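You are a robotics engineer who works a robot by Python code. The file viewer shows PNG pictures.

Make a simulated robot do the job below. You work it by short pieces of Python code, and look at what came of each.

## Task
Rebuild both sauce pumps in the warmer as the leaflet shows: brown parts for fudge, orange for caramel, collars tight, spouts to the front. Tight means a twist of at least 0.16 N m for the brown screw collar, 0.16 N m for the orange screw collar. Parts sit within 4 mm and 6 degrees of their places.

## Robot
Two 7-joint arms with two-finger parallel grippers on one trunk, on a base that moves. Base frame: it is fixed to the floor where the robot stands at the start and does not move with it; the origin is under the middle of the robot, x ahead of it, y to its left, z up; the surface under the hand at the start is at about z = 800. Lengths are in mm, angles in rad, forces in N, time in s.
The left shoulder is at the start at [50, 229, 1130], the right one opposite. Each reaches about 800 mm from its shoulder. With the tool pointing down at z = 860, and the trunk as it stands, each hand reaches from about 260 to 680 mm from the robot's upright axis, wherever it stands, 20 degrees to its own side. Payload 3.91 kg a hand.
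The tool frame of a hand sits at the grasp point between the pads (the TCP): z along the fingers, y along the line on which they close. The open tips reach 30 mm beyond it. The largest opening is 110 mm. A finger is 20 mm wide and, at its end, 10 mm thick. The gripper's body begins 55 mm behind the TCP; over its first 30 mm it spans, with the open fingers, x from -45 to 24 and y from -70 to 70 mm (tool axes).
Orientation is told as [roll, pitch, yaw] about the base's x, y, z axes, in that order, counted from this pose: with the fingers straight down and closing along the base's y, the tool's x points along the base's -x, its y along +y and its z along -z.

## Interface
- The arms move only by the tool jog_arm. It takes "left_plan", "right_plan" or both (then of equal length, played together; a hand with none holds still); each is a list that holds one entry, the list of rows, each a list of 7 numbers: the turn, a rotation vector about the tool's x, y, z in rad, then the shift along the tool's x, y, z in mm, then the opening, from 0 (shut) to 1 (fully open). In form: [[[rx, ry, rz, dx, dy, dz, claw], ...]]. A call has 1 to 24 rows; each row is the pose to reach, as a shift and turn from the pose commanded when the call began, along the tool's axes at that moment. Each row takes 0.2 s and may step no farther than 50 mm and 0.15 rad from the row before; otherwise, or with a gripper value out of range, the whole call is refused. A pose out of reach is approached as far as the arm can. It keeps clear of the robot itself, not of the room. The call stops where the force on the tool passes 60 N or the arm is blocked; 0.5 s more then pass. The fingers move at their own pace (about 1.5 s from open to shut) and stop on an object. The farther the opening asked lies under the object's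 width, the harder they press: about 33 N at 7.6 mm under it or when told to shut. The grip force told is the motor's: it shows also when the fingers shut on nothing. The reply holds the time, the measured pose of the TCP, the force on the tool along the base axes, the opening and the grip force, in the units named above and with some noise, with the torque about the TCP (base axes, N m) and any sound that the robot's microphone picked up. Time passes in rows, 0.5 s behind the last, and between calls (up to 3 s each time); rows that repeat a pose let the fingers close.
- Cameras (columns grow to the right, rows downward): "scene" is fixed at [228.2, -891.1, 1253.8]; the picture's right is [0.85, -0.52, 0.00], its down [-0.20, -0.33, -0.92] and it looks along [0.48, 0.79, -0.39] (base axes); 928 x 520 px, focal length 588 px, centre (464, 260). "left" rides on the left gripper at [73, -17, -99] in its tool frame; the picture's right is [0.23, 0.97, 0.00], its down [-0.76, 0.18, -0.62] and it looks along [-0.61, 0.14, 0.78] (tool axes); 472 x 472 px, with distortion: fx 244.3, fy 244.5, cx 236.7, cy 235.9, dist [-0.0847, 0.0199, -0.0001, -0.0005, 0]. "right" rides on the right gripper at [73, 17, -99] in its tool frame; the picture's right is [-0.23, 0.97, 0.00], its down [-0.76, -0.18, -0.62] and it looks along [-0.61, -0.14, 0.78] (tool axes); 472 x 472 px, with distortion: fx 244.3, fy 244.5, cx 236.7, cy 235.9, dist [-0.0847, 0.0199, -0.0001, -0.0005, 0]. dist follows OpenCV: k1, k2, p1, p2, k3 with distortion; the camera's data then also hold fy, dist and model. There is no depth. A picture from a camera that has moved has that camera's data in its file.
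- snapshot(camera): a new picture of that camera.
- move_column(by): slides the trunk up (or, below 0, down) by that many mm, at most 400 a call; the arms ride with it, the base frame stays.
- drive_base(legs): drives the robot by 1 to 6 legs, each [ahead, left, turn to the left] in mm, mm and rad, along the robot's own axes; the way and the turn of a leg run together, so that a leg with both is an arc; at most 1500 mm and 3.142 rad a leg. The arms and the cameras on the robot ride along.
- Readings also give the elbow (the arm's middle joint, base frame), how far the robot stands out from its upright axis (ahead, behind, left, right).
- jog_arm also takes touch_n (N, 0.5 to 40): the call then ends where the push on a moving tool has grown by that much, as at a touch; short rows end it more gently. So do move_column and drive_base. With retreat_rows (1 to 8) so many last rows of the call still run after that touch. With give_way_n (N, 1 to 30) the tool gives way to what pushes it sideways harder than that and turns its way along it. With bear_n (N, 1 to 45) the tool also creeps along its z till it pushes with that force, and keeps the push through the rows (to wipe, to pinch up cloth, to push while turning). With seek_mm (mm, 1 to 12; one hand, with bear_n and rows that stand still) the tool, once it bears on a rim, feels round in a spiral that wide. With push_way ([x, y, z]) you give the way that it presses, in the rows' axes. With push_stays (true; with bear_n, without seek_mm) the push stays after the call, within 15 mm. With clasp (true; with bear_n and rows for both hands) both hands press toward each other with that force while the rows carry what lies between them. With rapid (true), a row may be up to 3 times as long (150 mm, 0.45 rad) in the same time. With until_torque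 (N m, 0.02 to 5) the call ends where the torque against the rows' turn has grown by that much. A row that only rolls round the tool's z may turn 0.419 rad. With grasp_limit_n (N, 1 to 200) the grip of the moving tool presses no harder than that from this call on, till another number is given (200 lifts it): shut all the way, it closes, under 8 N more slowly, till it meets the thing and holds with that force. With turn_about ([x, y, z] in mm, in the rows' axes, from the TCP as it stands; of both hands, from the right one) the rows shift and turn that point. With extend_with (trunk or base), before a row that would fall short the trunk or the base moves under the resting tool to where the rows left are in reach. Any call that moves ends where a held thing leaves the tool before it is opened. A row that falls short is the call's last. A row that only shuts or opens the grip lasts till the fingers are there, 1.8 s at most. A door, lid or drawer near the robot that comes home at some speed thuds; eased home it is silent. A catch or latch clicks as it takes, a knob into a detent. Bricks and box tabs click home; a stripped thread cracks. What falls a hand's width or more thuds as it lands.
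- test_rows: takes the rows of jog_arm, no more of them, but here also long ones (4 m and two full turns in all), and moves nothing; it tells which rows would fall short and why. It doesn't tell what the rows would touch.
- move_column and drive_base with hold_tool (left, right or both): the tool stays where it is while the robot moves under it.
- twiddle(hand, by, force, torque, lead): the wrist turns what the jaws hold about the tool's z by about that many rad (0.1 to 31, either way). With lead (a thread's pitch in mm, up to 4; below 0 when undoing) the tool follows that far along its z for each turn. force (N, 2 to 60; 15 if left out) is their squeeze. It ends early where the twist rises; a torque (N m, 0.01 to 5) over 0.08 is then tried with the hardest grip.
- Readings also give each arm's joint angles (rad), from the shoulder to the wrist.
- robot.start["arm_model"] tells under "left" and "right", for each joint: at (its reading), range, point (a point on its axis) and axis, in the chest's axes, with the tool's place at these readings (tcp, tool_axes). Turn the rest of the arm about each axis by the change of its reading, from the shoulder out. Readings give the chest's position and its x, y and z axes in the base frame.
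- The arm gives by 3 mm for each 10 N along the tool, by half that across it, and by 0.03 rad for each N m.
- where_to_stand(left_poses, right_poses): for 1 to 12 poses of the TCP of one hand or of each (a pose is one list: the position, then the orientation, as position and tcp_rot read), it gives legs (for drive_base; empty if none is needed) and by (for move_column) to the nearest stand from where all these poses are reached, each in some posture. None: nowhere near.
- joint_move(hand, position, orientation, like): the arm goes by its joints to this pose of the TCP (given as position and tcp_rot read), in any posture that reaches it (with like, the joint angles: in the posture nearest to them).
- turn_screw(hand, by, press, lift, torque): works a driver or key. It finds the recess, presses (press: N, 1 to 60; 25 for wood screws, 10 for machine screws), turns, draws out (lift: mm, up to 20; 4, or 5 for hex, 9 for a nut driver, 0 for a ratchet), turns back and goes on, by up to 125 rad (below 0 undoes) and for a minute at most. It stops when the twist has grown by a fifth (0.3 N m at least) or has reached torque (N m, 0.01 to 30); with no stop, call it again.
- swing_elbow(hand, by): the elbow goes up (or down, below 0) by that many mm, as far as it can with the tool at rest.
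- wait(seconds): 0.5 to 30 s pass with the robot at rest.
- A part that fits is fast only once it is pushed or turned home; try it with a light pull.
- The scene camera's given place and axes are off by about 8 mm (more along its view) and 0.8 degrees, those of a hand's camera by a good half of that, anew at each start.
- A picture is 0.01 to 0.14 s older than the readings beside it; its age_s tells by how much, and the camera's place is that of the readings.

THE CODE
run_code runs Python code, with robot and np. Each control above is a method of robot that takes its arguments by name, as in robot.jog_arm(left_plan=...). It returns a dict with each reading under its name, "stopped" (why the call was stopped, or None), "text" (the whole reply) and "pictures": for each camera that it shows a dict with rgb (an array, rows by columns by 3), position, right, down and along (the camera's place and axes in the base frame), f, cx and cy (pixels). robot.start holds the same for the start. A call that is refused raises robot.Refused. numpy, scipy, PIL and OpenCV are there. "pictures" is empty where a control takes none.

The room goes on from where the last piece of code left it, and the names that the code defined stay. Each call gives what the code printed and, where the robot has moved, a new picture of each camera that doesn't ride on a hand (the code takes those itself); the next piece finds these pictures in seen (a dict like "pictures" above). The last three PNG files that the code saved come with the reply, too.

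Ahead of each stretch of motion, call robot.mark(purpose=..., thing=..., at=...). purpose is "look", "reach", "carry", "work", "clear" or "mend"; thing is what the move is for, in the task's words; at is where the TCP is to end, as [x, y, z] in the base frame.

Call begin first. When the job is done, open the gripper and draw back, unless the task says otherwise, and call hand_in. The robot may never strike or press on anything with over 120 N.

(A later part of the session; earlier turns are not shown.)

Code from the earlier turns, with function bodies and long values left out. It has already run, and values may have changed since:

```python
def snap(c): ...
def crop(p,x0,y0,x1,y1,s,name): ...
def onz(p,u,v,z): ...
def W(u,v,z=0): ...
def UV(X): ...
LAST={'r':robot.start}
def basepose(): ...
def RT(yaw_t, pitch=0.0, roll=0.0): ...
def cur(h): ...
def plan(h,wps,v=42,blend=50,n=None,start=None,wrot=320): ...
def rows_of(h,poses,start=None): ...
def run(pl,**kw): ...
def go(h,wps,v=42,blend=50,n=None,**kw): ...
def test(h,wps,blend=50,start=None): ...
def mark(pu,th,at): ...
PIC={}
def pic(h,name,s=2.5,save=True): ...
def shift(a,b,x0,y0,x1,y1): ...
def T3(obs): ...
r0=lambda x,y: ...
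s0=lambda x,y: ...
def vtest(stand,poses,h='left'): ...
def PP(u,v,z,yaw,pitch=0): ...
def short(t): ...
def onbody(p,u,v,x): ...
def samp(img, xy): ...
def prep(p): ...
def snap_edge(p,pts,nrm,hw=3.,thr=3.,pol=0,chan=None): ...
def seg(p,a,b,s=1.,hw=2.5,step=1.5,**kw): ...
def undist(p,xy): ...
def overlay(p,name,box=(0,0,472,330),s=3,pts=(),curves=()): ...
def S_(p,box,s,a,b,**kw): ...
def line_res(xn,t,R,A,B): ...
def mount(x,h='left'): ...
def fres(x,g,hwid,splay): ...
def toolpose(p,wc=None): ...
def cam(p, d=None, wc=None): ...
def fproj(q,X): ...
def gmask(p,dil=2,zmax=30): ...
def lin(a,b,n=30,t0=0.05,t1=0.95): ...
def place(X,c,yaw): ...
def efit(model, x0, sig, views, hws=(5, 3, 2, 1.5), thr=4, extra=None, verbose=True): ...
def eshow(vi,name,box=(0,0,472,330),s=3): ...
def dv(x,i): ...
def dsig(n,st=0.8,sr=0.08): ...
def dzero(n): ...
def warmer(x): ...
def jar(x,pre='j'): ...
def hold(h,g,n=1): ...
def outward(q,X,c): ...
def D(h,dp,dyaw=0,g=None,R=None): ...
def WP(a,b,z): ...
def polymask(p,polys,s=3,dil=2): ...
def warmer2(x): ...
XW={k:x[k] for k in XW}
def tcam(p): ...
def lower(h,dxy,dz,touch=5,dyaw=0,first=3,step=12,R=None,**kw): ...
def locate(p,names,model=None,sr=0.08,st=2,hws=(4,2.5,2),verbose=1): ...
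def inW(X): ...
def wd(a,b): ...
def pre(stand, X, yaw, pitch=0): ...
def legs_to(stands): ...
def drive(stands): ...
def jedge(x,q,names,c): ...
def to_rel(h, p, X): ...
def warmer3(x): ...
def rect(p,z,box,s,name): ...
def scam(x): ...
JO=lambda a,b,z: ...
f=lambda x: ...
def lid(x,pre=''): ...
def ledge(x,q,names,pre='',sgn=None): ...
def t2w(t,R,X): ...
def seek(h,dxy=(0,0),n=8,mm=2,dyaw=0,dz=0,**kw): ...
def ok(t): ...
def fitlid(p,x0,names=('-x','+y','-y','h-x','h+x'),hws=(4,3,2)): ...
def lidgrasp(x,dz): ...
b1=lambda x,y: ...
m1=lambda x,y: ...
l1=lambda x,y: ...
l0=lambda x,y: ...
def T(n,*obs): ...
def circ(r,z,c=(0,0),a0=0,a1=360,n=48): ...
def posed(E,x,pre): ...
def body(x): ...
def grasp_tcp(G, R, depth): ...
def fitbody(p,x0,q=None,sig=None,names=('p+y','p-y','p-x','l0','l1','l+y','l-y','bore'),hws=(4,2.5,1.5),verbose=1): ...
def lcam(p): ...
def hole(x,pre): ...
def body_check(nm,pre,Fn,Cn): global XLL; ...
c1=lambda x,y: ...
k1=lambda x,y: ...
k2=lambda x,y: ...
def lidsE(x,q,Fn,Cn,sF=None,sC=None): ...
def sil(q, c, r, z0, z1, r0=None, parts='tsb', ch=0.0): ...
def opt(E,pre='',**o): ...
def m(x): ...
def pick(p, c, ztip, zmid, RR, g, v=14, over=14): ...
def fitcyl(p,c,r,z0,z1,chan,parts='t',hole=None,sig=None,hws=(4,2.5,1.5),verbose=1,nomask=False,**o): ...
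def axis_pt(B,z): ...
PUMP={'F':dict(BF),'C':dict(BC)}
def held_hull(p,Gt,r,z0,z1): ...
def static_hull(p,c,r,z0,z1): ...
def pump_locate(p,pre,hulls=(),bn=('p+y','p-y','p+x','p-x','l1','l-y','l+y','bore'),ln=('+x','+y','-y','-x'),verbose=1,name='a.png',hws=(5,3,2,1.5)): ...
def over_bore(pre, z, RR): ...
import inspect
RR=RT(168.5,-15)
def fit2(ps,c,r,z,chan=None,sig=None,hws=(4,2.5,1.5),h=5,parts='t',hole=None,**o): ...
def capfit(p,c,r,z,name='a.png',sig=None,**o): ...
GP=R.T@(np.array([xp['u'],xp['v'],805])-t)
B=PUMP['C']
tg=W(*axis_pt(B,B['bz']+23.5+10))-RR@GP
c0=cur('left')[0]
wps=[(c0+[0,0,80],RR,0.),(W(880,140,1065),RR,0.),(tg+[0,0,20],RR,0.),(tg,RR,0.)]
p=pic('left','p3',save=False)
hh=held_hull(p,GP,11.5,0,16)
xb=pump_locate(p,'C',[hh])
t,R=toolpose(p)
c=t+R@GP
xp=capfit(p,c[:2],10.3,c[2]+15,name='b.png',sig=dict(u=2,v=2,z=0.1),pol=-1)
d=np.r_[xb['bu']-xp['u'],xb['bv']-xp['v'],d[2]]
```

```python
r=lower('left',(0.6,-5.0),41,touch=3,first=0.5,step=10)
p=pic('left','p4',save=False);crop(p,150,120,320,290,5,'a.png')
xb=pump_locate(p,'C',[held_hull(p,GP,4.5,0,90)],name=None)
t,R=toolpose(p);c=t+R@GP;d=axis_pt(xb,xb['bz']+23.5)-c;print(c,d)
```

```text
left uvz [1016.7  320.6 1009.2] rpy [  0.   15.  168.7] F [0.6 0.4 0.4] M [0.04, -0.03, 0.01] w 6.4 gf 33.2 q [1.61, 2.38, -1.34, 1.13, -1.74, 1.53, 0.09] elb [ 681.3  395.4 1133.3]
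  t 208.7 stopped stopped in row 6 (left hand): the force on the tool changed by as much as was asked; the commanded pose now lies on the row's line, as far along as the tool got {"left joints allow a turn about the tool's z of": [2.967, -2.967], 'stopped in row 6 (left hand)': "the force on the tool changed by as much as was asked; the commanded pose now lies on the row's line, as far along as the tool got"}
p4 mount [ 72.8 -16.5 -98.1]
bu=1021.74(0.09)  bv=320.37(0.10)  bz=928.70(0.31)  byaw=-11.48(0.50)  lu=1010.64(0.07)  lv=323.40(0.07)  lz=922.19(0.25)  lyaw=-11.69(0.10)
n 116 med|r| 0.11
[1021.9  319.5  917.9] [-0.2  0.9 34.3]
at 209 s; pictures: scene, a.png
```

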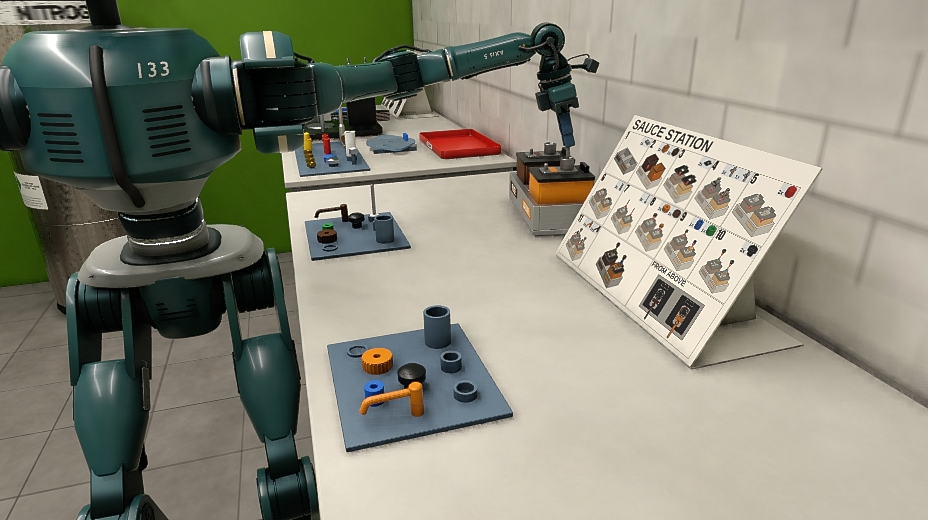

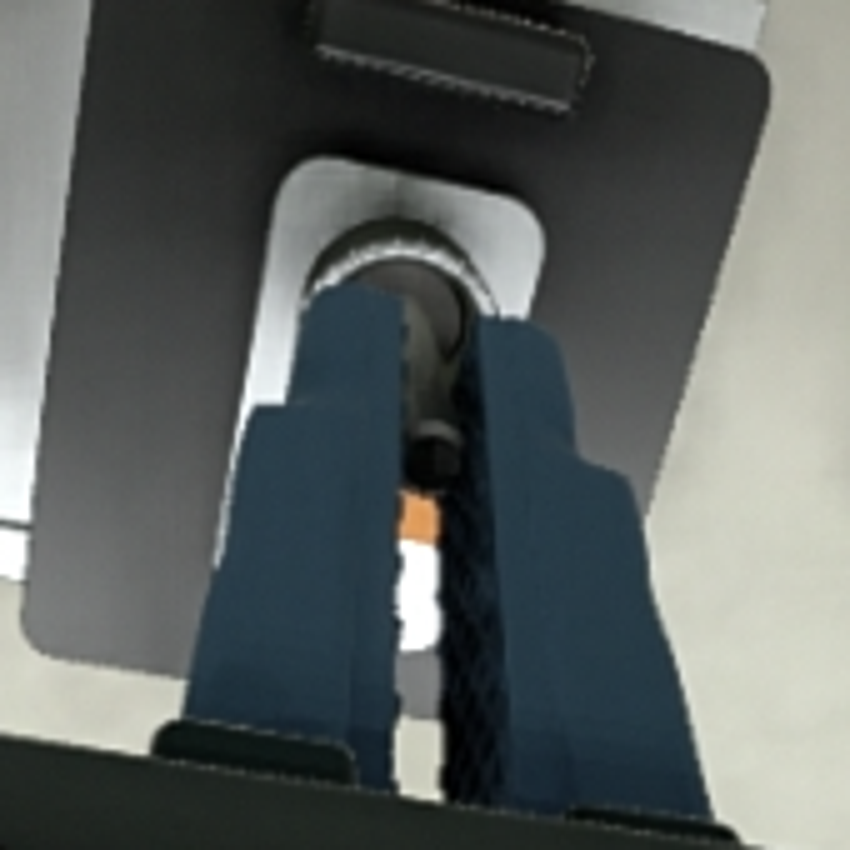

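```python
import types
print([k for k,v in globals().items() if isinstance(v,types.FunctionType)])
print(XW)
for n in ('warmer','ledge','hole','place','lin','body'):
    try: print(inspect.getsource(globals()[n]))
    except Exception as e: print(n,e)
crop(p,0,0,472,330,2.5,'a.png')
```

```text
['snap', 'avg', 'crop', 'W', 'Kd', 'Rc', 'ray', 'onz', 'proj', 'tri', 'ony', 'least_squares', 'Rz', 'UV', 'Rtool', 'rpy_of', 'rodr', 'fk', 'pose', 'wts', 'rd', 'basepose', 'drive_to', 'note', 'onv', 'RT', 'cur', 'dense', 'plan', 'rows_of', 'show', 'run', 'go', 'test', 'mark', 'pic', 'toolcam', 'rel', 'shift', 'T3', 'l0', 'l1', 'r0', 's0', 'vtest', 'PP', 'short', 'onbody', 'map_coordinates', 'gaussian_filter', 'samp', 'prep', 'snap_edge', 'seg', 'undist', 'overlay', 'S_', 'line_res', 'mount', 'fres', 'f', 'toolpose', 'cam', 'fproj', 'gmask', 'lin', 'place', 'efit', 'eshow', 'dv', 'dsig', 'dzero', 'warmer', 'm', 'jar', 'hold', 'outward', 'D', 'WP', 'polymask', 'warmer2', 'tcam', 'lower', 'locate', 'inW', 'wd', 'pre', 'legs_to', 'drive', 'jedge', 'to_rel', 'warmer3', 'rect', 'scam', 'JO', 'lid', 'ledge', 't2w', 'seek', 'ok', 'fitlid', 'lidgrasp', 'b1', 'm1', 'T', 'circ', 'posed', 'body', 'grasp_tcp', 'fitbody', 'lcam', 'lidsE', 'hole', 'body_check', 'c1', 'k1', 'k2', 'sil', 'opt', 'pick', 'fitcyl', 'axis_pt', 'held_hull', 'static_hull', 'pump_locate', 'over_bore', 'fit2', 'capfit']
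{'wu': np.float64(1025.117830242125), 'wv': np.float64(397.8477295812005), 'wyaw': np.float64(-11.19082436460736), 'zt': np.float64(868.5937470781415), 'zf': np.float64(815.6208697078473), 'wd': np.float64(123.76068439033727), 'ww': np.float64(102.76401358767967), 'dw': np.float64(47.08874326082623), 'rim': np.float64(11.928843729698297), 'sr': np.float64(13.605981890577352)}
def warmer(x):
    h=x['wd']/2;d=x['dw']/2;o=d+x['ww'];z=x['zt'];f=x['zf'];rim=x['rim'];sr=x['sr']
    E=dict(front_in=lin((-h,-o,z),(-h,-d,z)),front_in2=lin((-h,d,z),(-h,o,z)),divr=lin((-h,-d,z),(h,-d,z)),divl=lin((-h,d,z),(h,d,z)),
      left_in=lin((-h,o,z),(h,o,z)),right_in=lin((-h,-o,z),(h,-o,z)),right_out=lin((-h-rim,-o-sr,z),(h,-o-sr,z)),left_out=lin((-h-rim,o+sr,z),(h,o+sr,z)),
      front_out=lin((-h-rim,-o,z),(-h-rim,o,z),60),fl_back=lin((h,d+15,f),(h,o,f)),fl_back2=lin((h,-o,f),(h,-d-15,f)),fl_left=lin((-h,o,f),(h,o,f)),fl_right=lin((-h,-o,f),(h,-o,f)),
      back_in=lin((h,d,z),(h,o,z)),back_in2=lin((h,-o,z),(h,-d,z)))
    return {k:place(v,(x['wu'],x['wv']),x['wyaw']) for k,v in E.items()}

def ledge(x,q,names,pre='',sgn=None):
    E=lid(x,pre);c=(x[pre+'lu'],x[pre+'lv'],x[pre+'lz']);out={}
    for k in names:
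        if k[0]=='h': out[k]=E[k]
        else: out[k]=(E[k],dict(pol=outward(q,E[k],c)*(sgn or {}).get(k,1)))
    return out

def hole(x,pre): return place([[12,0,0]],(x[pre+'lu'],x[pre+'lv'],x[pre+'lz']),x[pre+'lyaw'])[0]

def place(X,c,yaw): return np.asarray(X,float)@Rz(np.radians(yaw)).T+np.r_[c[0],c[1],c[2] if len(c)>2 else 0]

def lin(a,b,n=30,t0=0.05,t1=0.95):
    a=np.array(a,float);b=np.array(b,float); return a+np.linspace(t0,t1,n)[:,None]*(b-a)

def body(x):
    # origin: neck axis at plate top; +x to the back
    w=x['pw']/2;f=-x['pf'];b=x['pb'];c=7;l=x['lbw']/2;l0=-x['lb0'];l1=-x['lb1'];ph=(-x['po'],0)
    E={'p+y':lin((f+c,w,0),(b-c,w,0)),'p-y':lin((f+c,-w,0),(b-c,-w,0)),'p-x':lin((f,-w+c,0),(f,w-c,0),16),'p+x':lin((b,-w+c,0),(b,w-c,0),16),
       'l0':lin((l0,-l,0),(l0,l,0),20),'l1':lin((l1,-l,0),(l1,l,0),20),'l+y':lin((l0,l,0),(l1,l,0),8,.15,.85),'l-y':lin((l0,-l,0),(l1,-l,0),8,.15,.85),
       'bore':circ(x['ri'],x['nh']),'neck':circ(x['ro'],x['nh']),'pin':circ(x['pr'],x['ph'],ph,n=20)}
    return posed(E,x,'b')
at 209 s; pictures: a.png
```

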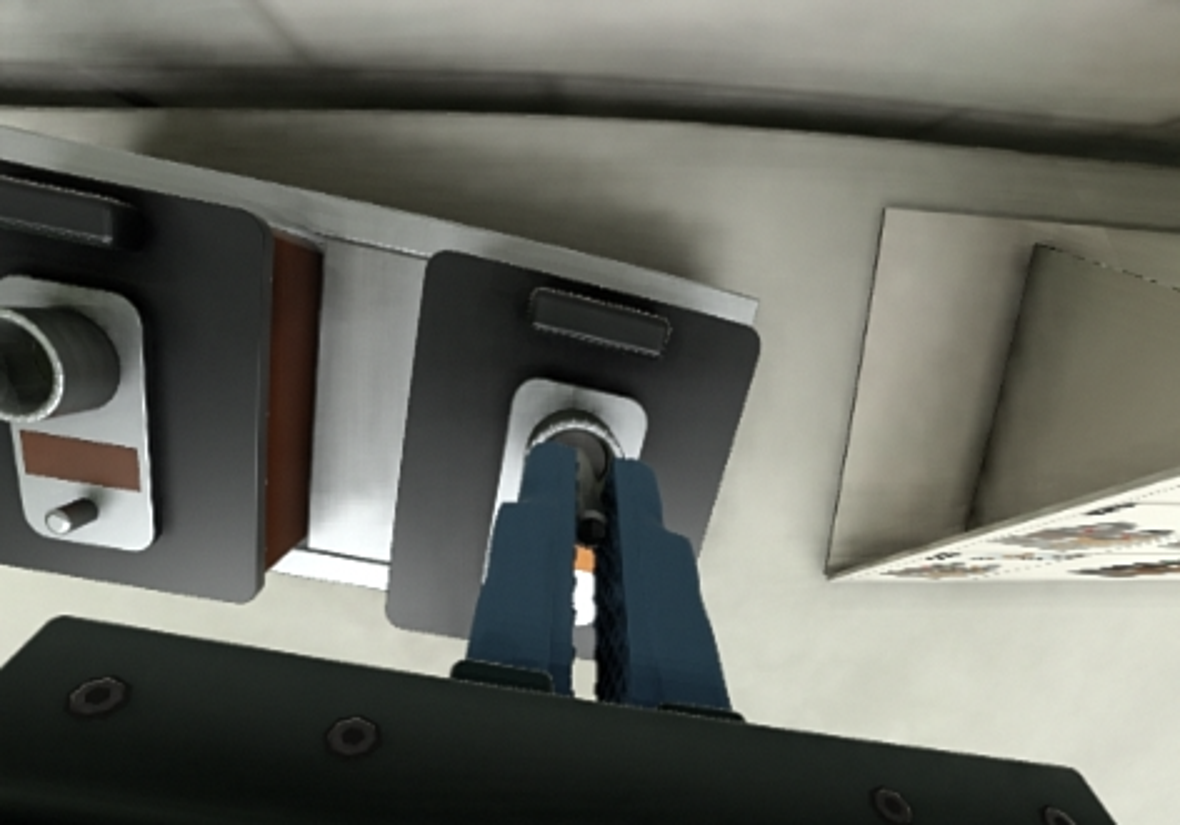

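```python
def lid_only(p,pre,names,z=922.9):
    B=PUMP[pre];q=cam(p);p.pop('mask',None)
    l=place([[-12,0,-6.5]],(B['bu'],B['bv'],B['bz']),B['byaw'])[0]
    x0=dict(ll=124,lw=104,hs=33,ho=12,lu=l[0],lv=l[1],lz=z,lyaw=B['byaw'])
    return efit(lambda x:[(q,ledge(x,q,names))],x0,dict(lu=3,lv=3,lyaw=2),[p],verbose=0)
for k in ('s6','s7','p3','p4'):
    pp=PIC[k];xb_=pump_locate(pp,'C',[],name=None,verbose=0,bn=('p+x',))
    xf=lid_only(pp,'F',('+x','-y','-x'),xb_['lz'])
    print(k,np.round([xb_['lu'],xb_['lv'],xb_['lz'],xf['lu'],xf['lv'],xf['lyaw']],2),'diff',np.round([xf['lu']-xb_['lu'],xf['lv']-xb_['lv']],2))
eshow(0,'a.png',(0,40,200,260),4)
```

```text
s6 [1011.3  325.8  922.9 1039.4  472.2  -11. ] diff [ 28.1 146.4]
s7 [1011.1  325.5  923.  1039.4  471.8  -11.2] diff [ 28.3 146.3]
p3 [1011.4  325.6  922.9 1039.2  471.9  -11. ] diff [ 27.9 146.3]
p4 [1010.6  323.4  922.2 1039.1  471.   -10.8] diff [ 28.4 147.6]
at 209 s; pictures: a.png
```

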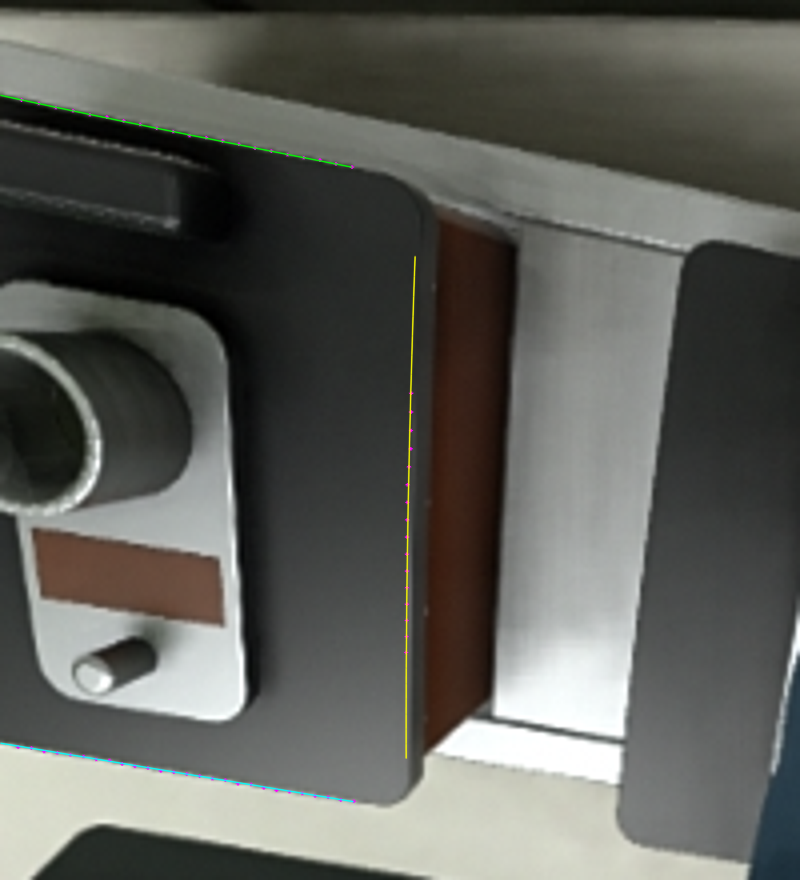

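```python
c0,_=cur('left');mark('clear','plunger for the caramel pump',c0+[0,0,50])
r=run({'left':[(c0,RR,0.25)]})
p=pic('left','p5',save=False);crop(p,170,130,300,260,7,'a.png')
xb=pump_locate(p,'C',[held_hull(p,GP,4.5,0,90)],name=None)
```

```text
left uvz [1016.6  320.5 1009.2] rpy [  0.   15.  168.7] F [-0.4 -0.5  0. ] M [0.06, 0.01, -0.01] w 27.4 gf 0.0 q [1.61, 2.38, -1.34, 1.13, -1.74, 1.53, 0.09] elb [ 681.3  395.4 1133.3]
  t 209.4 stopped None {"left joints allow a turn about the tool's z of": [2.967, -2.967]}
p5 mount [ 72.9 -16.5 -98.1]
bu=1021.73(0.08)  bv=320.28(0.07)  bz=928.63(0.21)  byaw=-11.47(0.19)  lu=1010.62(0.06)  lv=323.42(0.07)  lz=922.18(0.17)  lyaw=-11.69(0.11)
n 195 med|r| 0.13
at 209 s; pictures: scene, a.png
```

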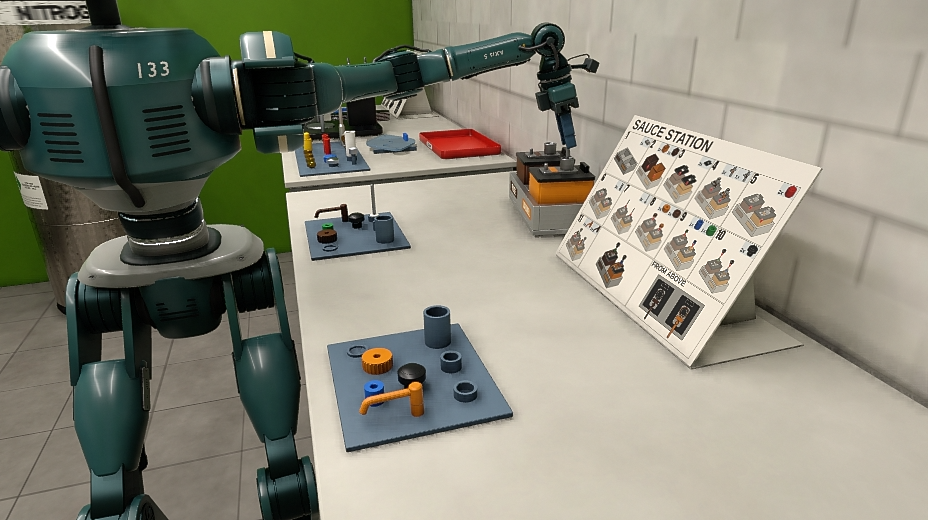

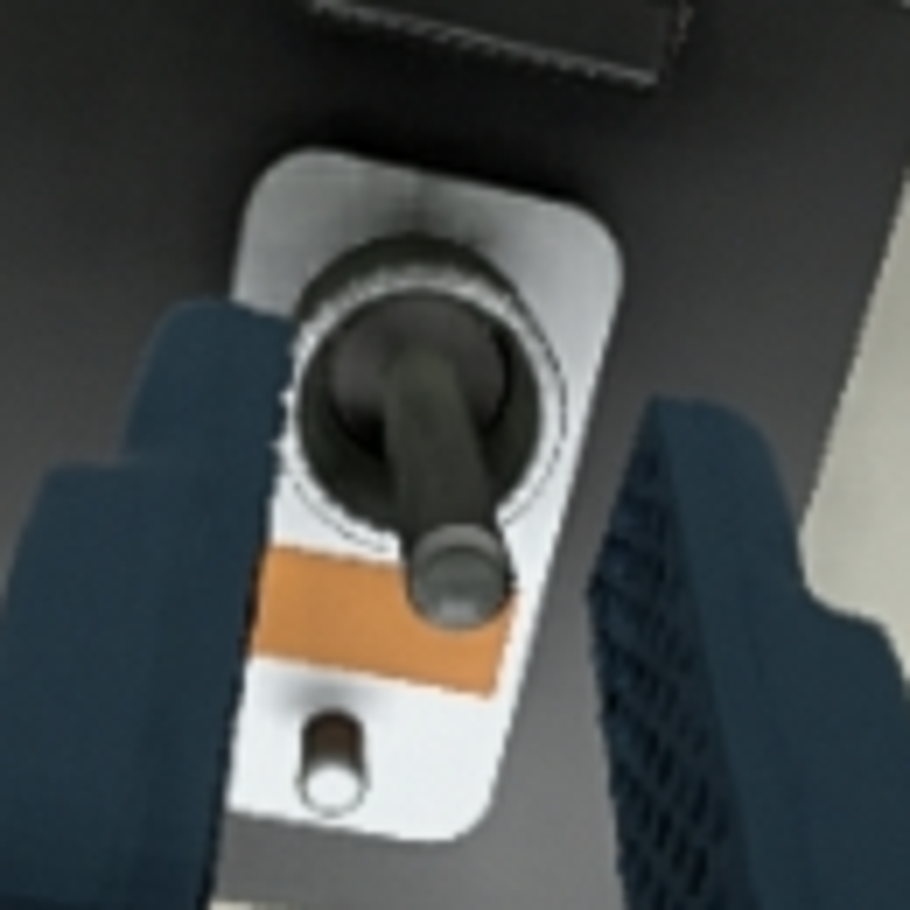

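```python
PUMP['C'].update(bu=1021.8,bv=321.0)
def chain(stand,items,lead=None,blend=30):
    seq=list(lead or [])+[pre(stand,X,yaw,pit)+(0.3,) for X,yaw,pit in items]
    ps=plan('left',seq,42,blend,n=24)
    r=robot.test_rows(left_plan=[rows_of('left',ps)]);return r['text'][:260]
c0,_=cur('left')
lead=[(c0+W(-15,3,40),RR,0.25),(W(880,140,1030),RR,0.25)]
for S in (725,740,755):
  for yaw in (168.5,185):
    R_=RT(yaw,-15);hv=grasp_tcp((620.9,478.6,908),R_,30)
    a=chain((228,S,-90),[(hv,yaw,-15),(hv-[0,0,40],yaw,-15),(hv+[0,0,40],yaw,-15)],lead)
    b=chain((228,S,-90),[((850,470,1065),168.5,-15),((1045,469,1075),168.5,-15),((1045,469,1005),168.5,-15)],lead)
    print(S,yaw,a,'|',b)
```

```text
725 168.5 left hand would fall short: row 18, 19, 20, 21, 22, 23, 24 (row 18: joint 4 at its end (1 is at the shoulder); short by 17.0 mm and 0.0 rad; the last pose is in reach with the trunk moved by -100.0 mm; with extend_with the robot looks for a place from which th | every row is in reach
725 185 every row is in reach | every row is in reach
740 168.5 every row is in reach | every row is in reach
740 185 every row is in reach | every row is in reach
755 168.5 every row is in reach | every row is in reach
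755 185 every row is in reach | every row is in reach
at 209 s; pictures: scene
```

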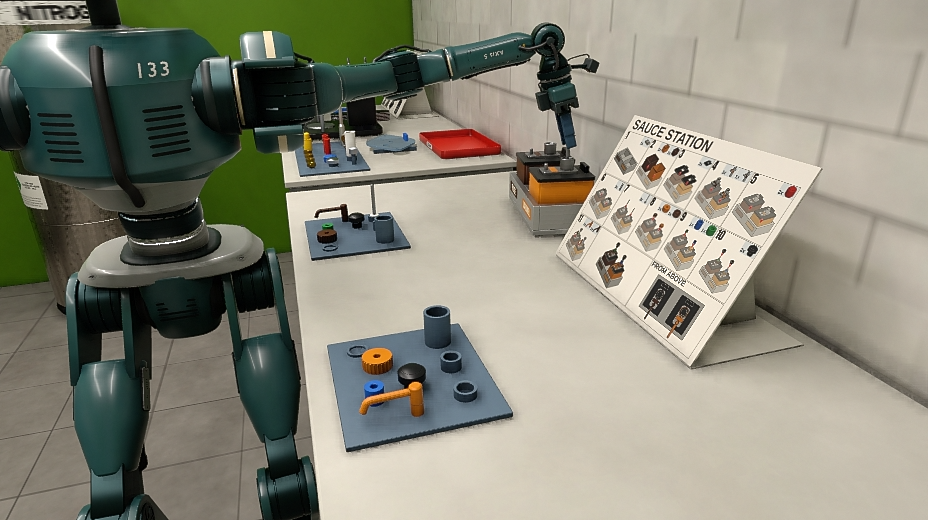

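```python
s=snap('scene')
for px in [(92,317),(52,305),(132,308)]:
    print(px,UV(onz(s,*px,0)))
print(LAST['r']['stands out'] if 'stands out' in LAST['r'] else [k for k in LAST['r']])
print(UV(LAST['r']['right_position']),UV(LAST['r']['right_elbow']),UV(basepose()[0]))
```

```text
(92, 317) [-465.9 1906.3    0. ]
(52, 305) [-675.  2093.4    0. ]
(132, 308) [-312.5 1950.3    0. ]
[423.0, 295.0, 861.0, 542.0]
[ -69.5 -149.6 1036.9] [-240.    82.8 1308.9] [ 226.1  229.6 1136. ]
at 209 s; pictures: none, as the robot has not moved
```

```python
SB2=(228,750,-90)
hv=grasp_tcp((620.9,478.6,914),RR,30)
p1,R1=pre(SB2,hv,168.5,-15);print(UV(p1))
wps=[(c0+W(-12,2.4,45),RR,0.25),(W(860,150,1020),RR,0.25),(p1,R1,0.25)]
r=test('left',wps,blend=40)
if r['text'].startswith('every'):
    mark('reach','plunger for the fudge pump',W(hv[0],hv[1],897))
    r=go('left',wps,blend=40)
    if not r['stopped']:
        r=drive([SB2])
        p=pic('left','p6')
        xp=capfit(p,(620.9,478.6),10.3,820,sig=dict(u=3,v=3,z=0.3),pol=-1)
```

```text
[614.5 -35.8 943. ]
16 every row is in reach
left uvz [611.7 -34.2 945.1] rpy [  0.2  15.  169. ] F [ 1.  -0.2 -0.4] M [0.01, 0.03, 0.03] w 27.4 gf 0.0 q [1.48, 1.68, -1.5, 2.49, -1.8, 1.7, 2.17] elb [ 764.   201.1 1137.9]
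  t 213.0 stopped None {"left joints allow a turn about the tool's z of": [5.061, -0.698]}
legs [[-522.17, 4.49, -0.01]] stand [ 224.7  753.2 1132.4] -89.6
left uvz [611.9 487.4 945.3] rpy [  0.2  14.8 168.7] F [-0.  -0.3  0.3] M [-0.02, 0.03, -0.02] w 27.4 gf 0.2 q [1.48, 1.68, -1.5, 2.49, -1.8, 1.7, 2.16] elb [ 763.3  719.1 1134.7]
  t 216.3 stopped None {}
p6 mount [ 72.1 -17.  -98.4]
u=621.83(0.11)  v=478.63(0.11)  z=819.88(0.30)
n 54 med|r| 0.18
at 216 s; pictures: scene, p6.png, a.png
```

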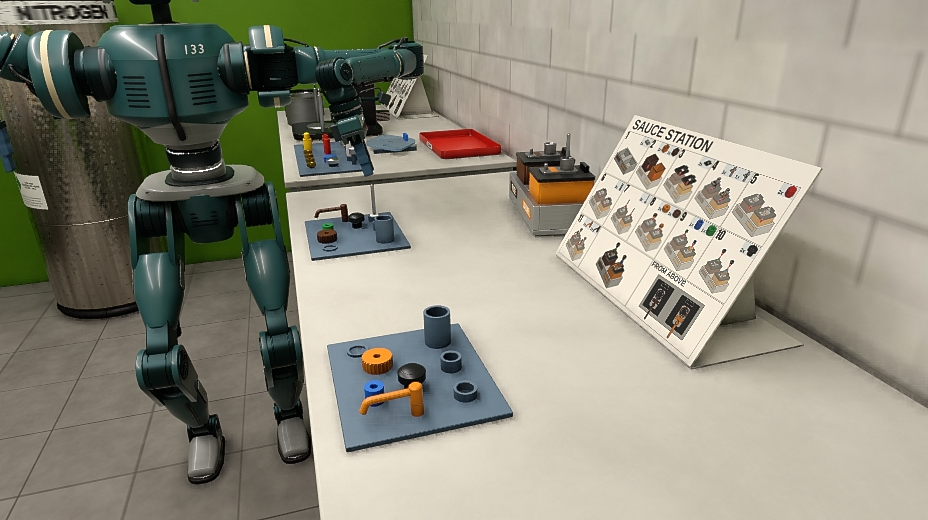

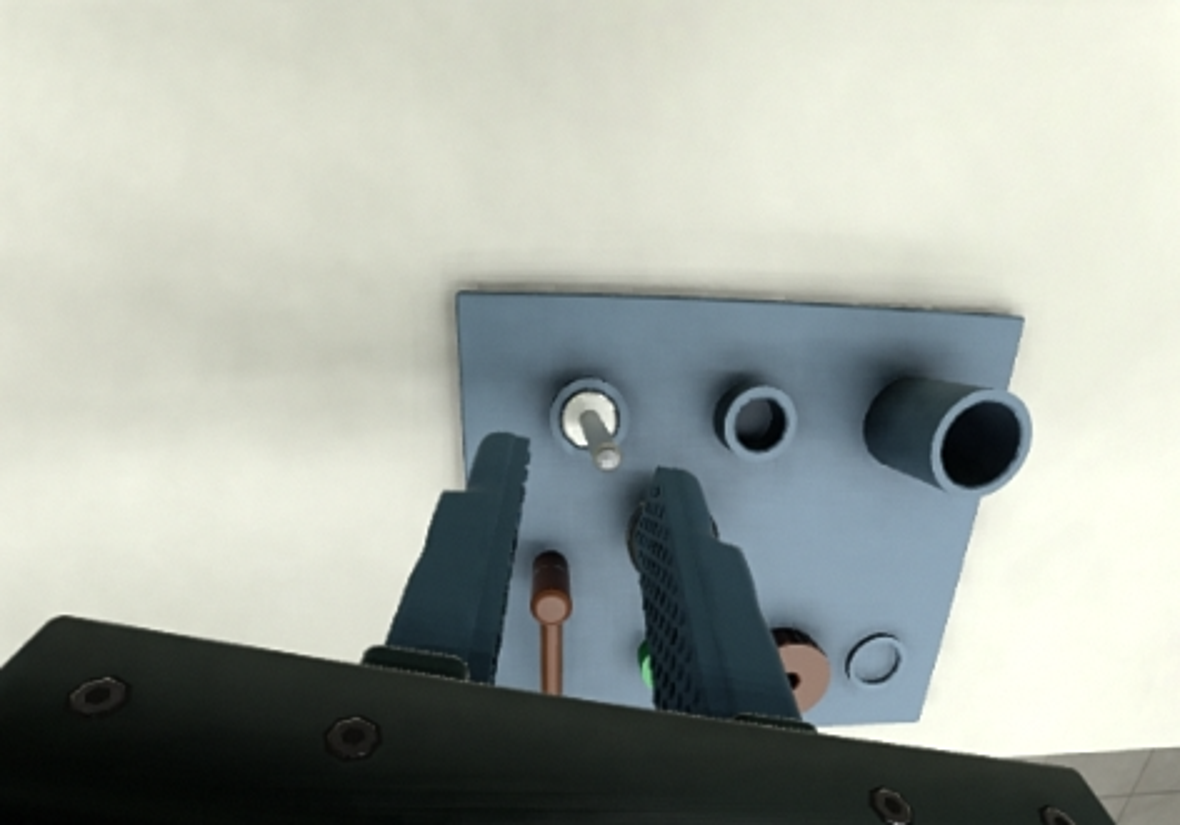

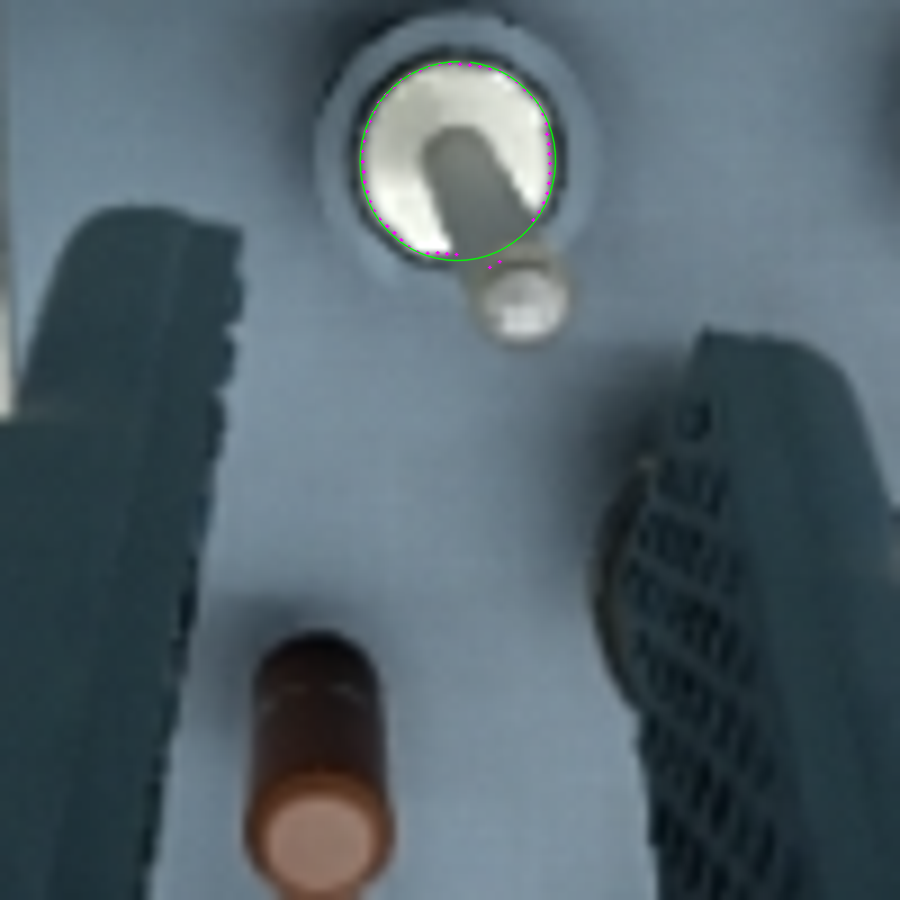

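```python
r=pick(p,(xp['u'],xp['v']),866,878,RR,0.22,v=16)
p=pic('left','p7',save=False)
xp=capfit(p,(621.5,478.6),10.3,820,sig=dict(u=3,v=3,z=0.3),pol=-1)
t,R=toolpose(p);GP=R.T@(np.array([xp['u'],xp['v'],805])-t);print(GP)
B=PUMP['F'];tg=W(*axis_pt(B,B['bz']+23.5+13))-RR@GP;print(UV(tg))
c0=cur('left')[0]
wps=[(c0+[0,0,65],RR,0.),(W(860,472,1065),RR,0.),(tg+[0,0,16],RR,0.),(tg,RR,0.)]
r=test('left',wps,blend=38)
```

```text
left uvz [616.6 480.6 894.4] rpy [  0.2  14.8 168.7] F [ 0.2 -0.4 -0.4] M [-0.03, 0.01, 0.01] w 7.0 gf 32.6 q [1.36, 1.65, -1.6, 2.44, -1.96, 1.55, 2.18] elb [ 763.7  709.3 1133.6]
  t 218.6 stopped None {"left joints allow a turn about the tool's z of": [5.061, -0.698]}
p7 mount [ 73.4 -16.  -99.5]
u=621.03(0.12)  v=479.09(0.20)  z=820.01(0.30)
n 18 med|r| 0.07
[-18.6  -0.2  87.9]
[1045.4  469.3 1056.1]
15 every row is in reach
at 219 s; pictures: scene, a.png
```

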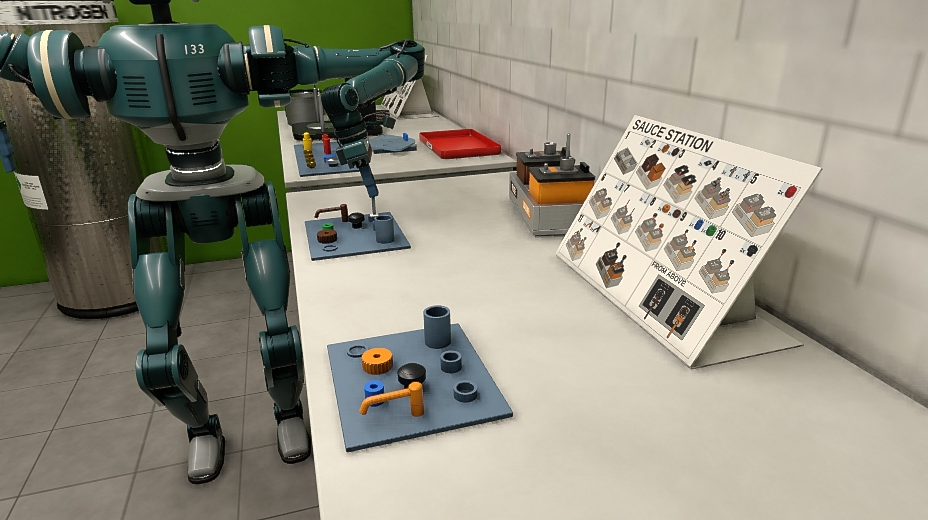

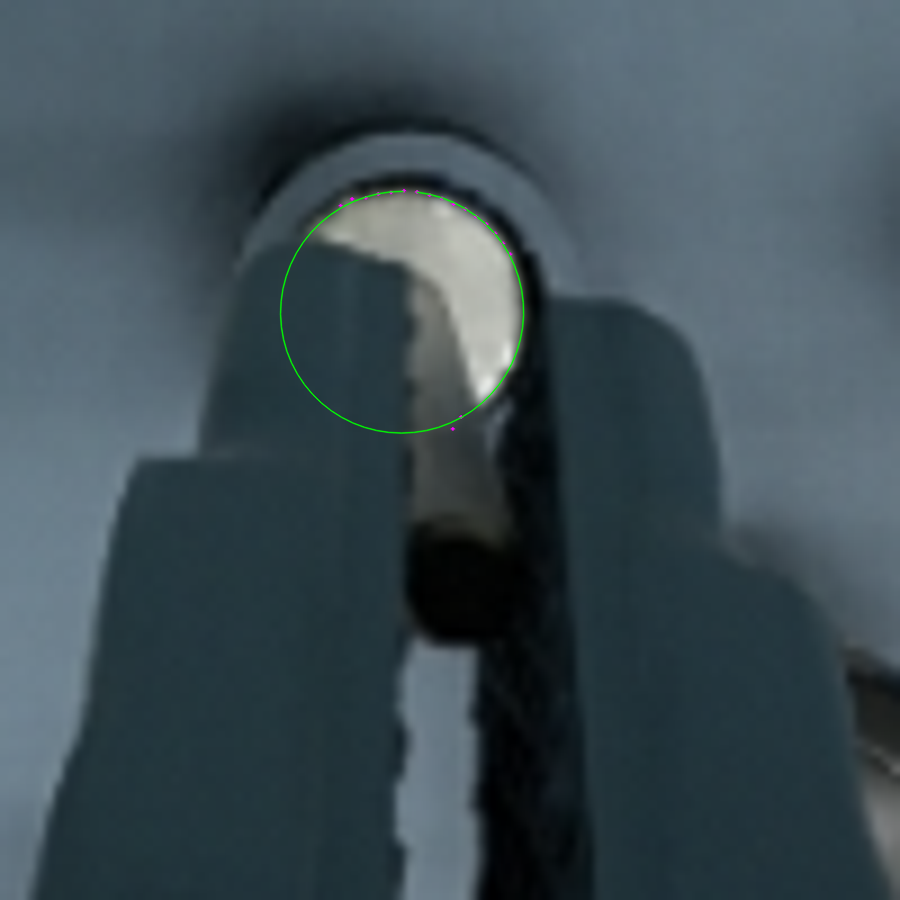

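```python
mark('carry','plunger for the fudge pump',tg-[0,0,48])
r=go('left',wps,blend=38)
p=pic('left','p8',save=False)
hh=held_hull(p,GP,11.5,0,16)
xb=pump_locate(p,'F',[hh])
t,R=toolpose(p);c=t+R@GP;d=axis_pt(xb,xb['bz']+23.5)-c;print(c,d)
```

```text
left uvz [1043.9  466.3 1058.3] rpy [ -0.3  15.2 168.5] F [ 0.1 -1.1 -1.2] M [0.02, 0.0, -0.01] w 7.0 gf 32.9 q [1.67, 1.39, -1.03, 0.57, -2.23, 1.67, 0.43] elb [ 757.8  636.5 1151. ]
  t 222.7 stopped None {"left joints allow a turn about the tool's z of": [3.316, -2.618]}
p8 mount [ 73.1 -17.  -99.8]
bu=1050.47(0.09)  bv=469.00(0.09)  bz=929.61(0.40)  byaw=-10.44(0.44)  lu=1038.85(0.09)  lv=470.95(0.08)  lz=923.08(0.36)  lyaw=-10.81(0.13)
n 135 med|r| 0.1
[1048.7  465.9  969.1] [  1.8   3.1 -16. ]
at 223 s; pictures: scene, a.png
```

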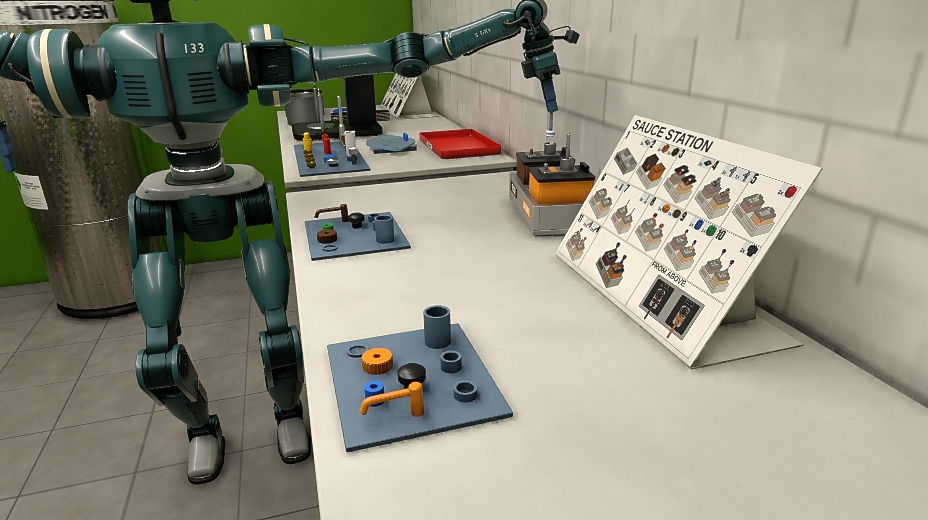

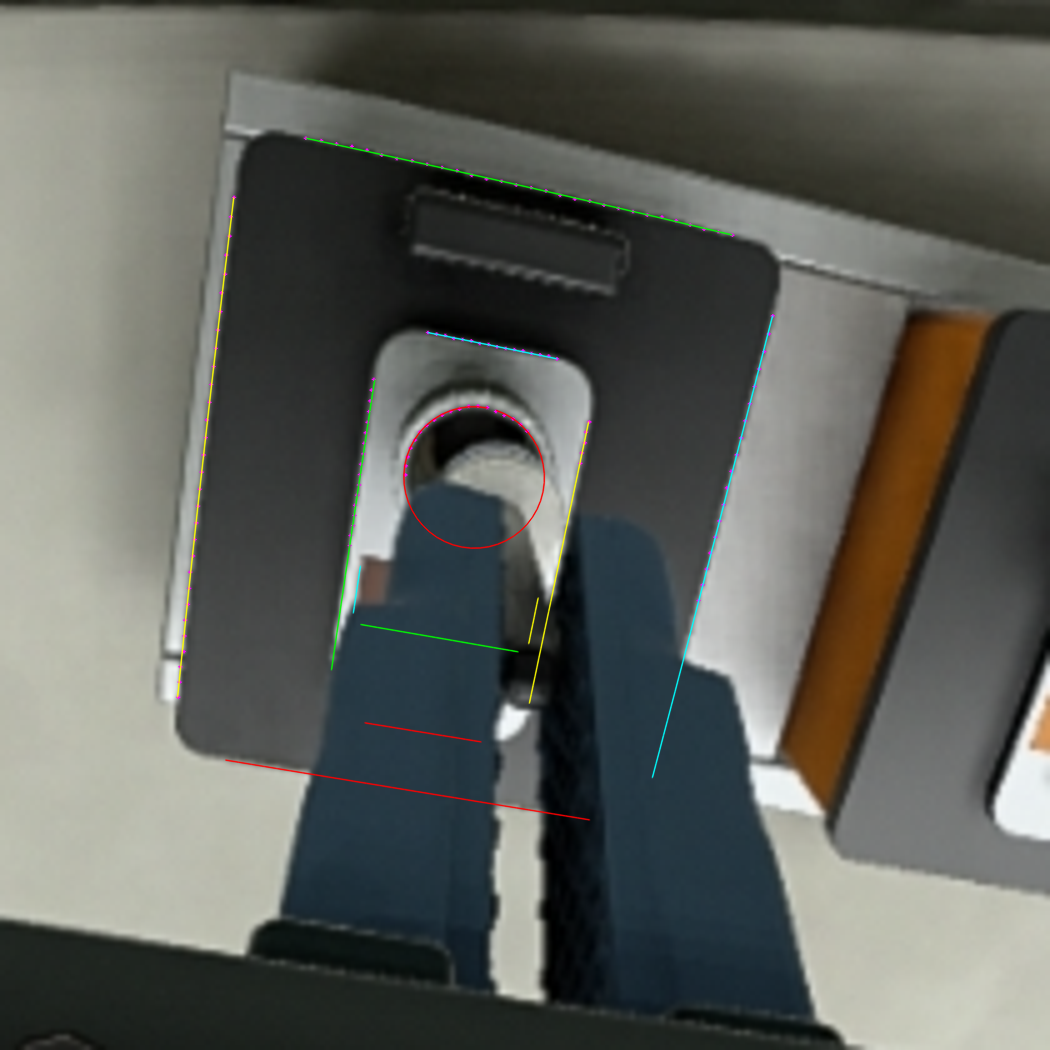

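```python
r=lower('left',d[:2],-d[2]+36,touch=3,first=5,step=12)
p=pic('left','p9',save=False);crop(p,150,120,320,290,5,'a.png')
xb=pump_locate(p,'F',[held_hull(p,GP,4.5,0,90)],name=None)
t,R=toolpose(p);c=t+R@GP;d=axis_pt(xb,xb['bz']+23.5)-c;print(c,d)
```

```text
left uvz [1046.2  468.6 1010.4] rpy [ -0.3  15.  168.4] F [-0.7 -0.1  0.4] M [0.02, 0.06, -0.03] w 7.0 gf 32.5 q [1.44, 1.46, -1.07, 0.64, -2.01, 1.55, 0.49] elb [ 762.1  656.2 1139.1]
  t 225.6 stopped stopped in row 5 (left hand): the force on the tool changed by as much as was asked; the commanded pose now lies on the row's line, as far along as the tool got {"left joints allow a turn about the tool's z of": [3.491, -2.443], 'stopped in row 5 (left hand)': "the force on the tool changed by as much as was asked; the commanded pose now lies on the row's line, as far along as the tool got"}
p9 mount [ 73.1 -15.6 -97. ]
bu=1050.12(0.09)  bv=468.08(0.12)  bz=929.83(0.31)  byaw=-10.57(0.52)  lu=1038.32(0.07)  lv=470.08(0.06)  lz=923.33(0.25)  lyaw=-10.98(0.10)
n 112 med|r| 0.1
[1051.2  467.5  919.8] [-1.   0.6 33.6]
at 226 s; pictures: scene, a.png
```

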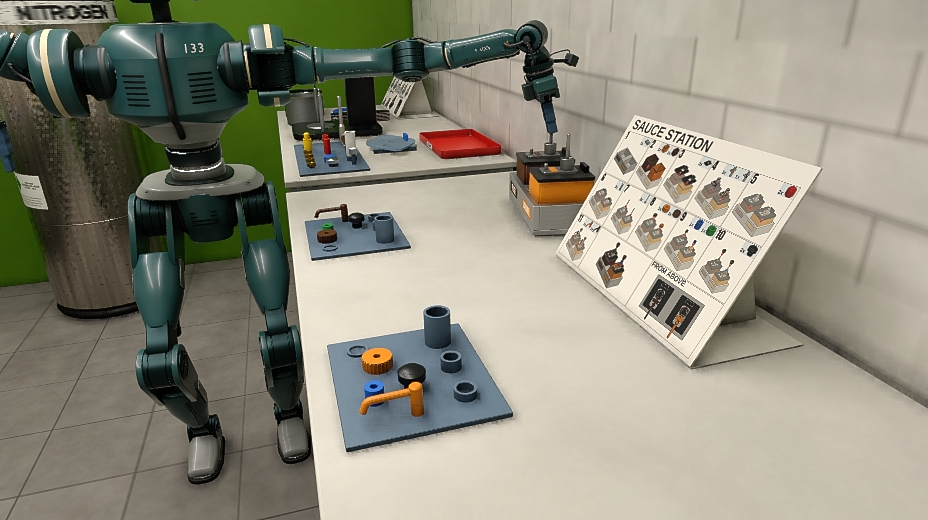

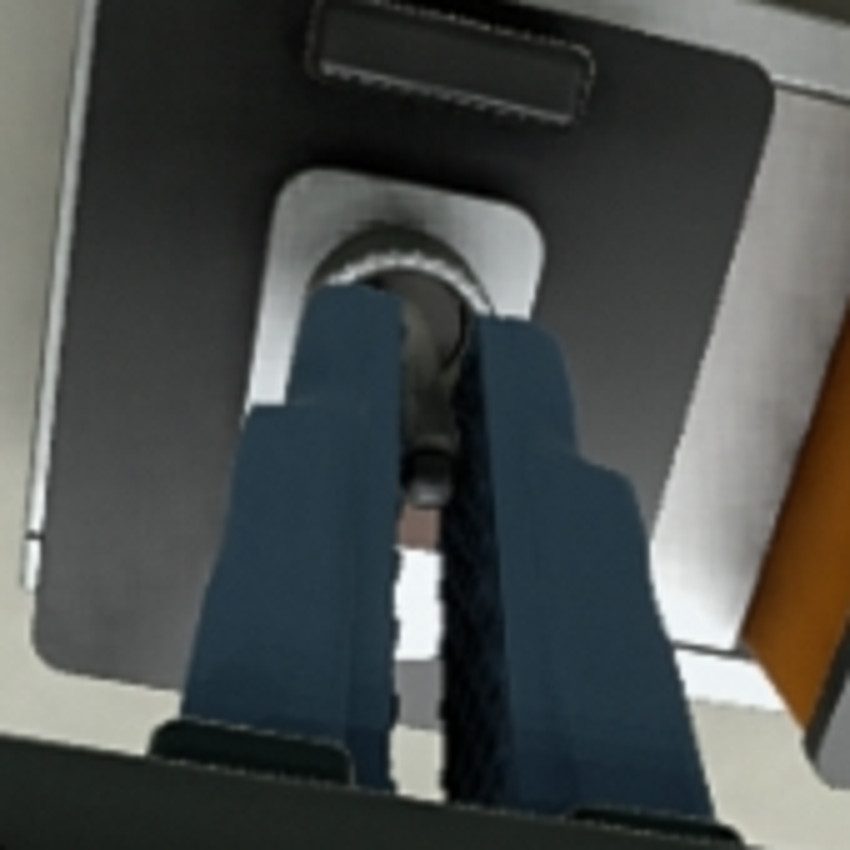

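```python
c0,_=cur('left');mark('clear','plunger for the fudge pump',c0+[0,0,50])
r=run({'left':[(c0,RR,0.25)]})
p=pic('left','p10',save=True);crop(p,170,130,300,260,7,'a.png')
xb=pump_locate(p,'F',[held_hull(p,GP,4.5,0,90)],name=None)
s=snap('scene');crop(s,500,110,610,240,7,'b.png')
```

```text
left uvz [1046.   468.2 1009.1] rpy [  0.2  15.  168.5] F [-0.2  0.5 -0.1] M [-0.02, -0.01, -0.03] w 28.0 gf 0.0 q [1.44, 1.46, -1.07, 0.64, -2.0, 1.54, 0.49] elb [ 762.1  656.2 1139.1]
  t 226.4 stopped None {"left joints allow a turn about the tool's z of": [3.491, -2.443]}
p10 mount [ 74.3 -15.7 -99.3]
bu=1050.44(0.08)  bv=468.36(0.08)  bz=929.80(0.21)  byaw=-10.56(0.21)  lu=1038.61(0.06)  lv=470.62(0.07)  lz=923.39(0.17)  lyaw=-11.03(0.11)
n 178 med|r| 0.12
at 226 s; pictures: scene, p10.png, a.png, b.png
```

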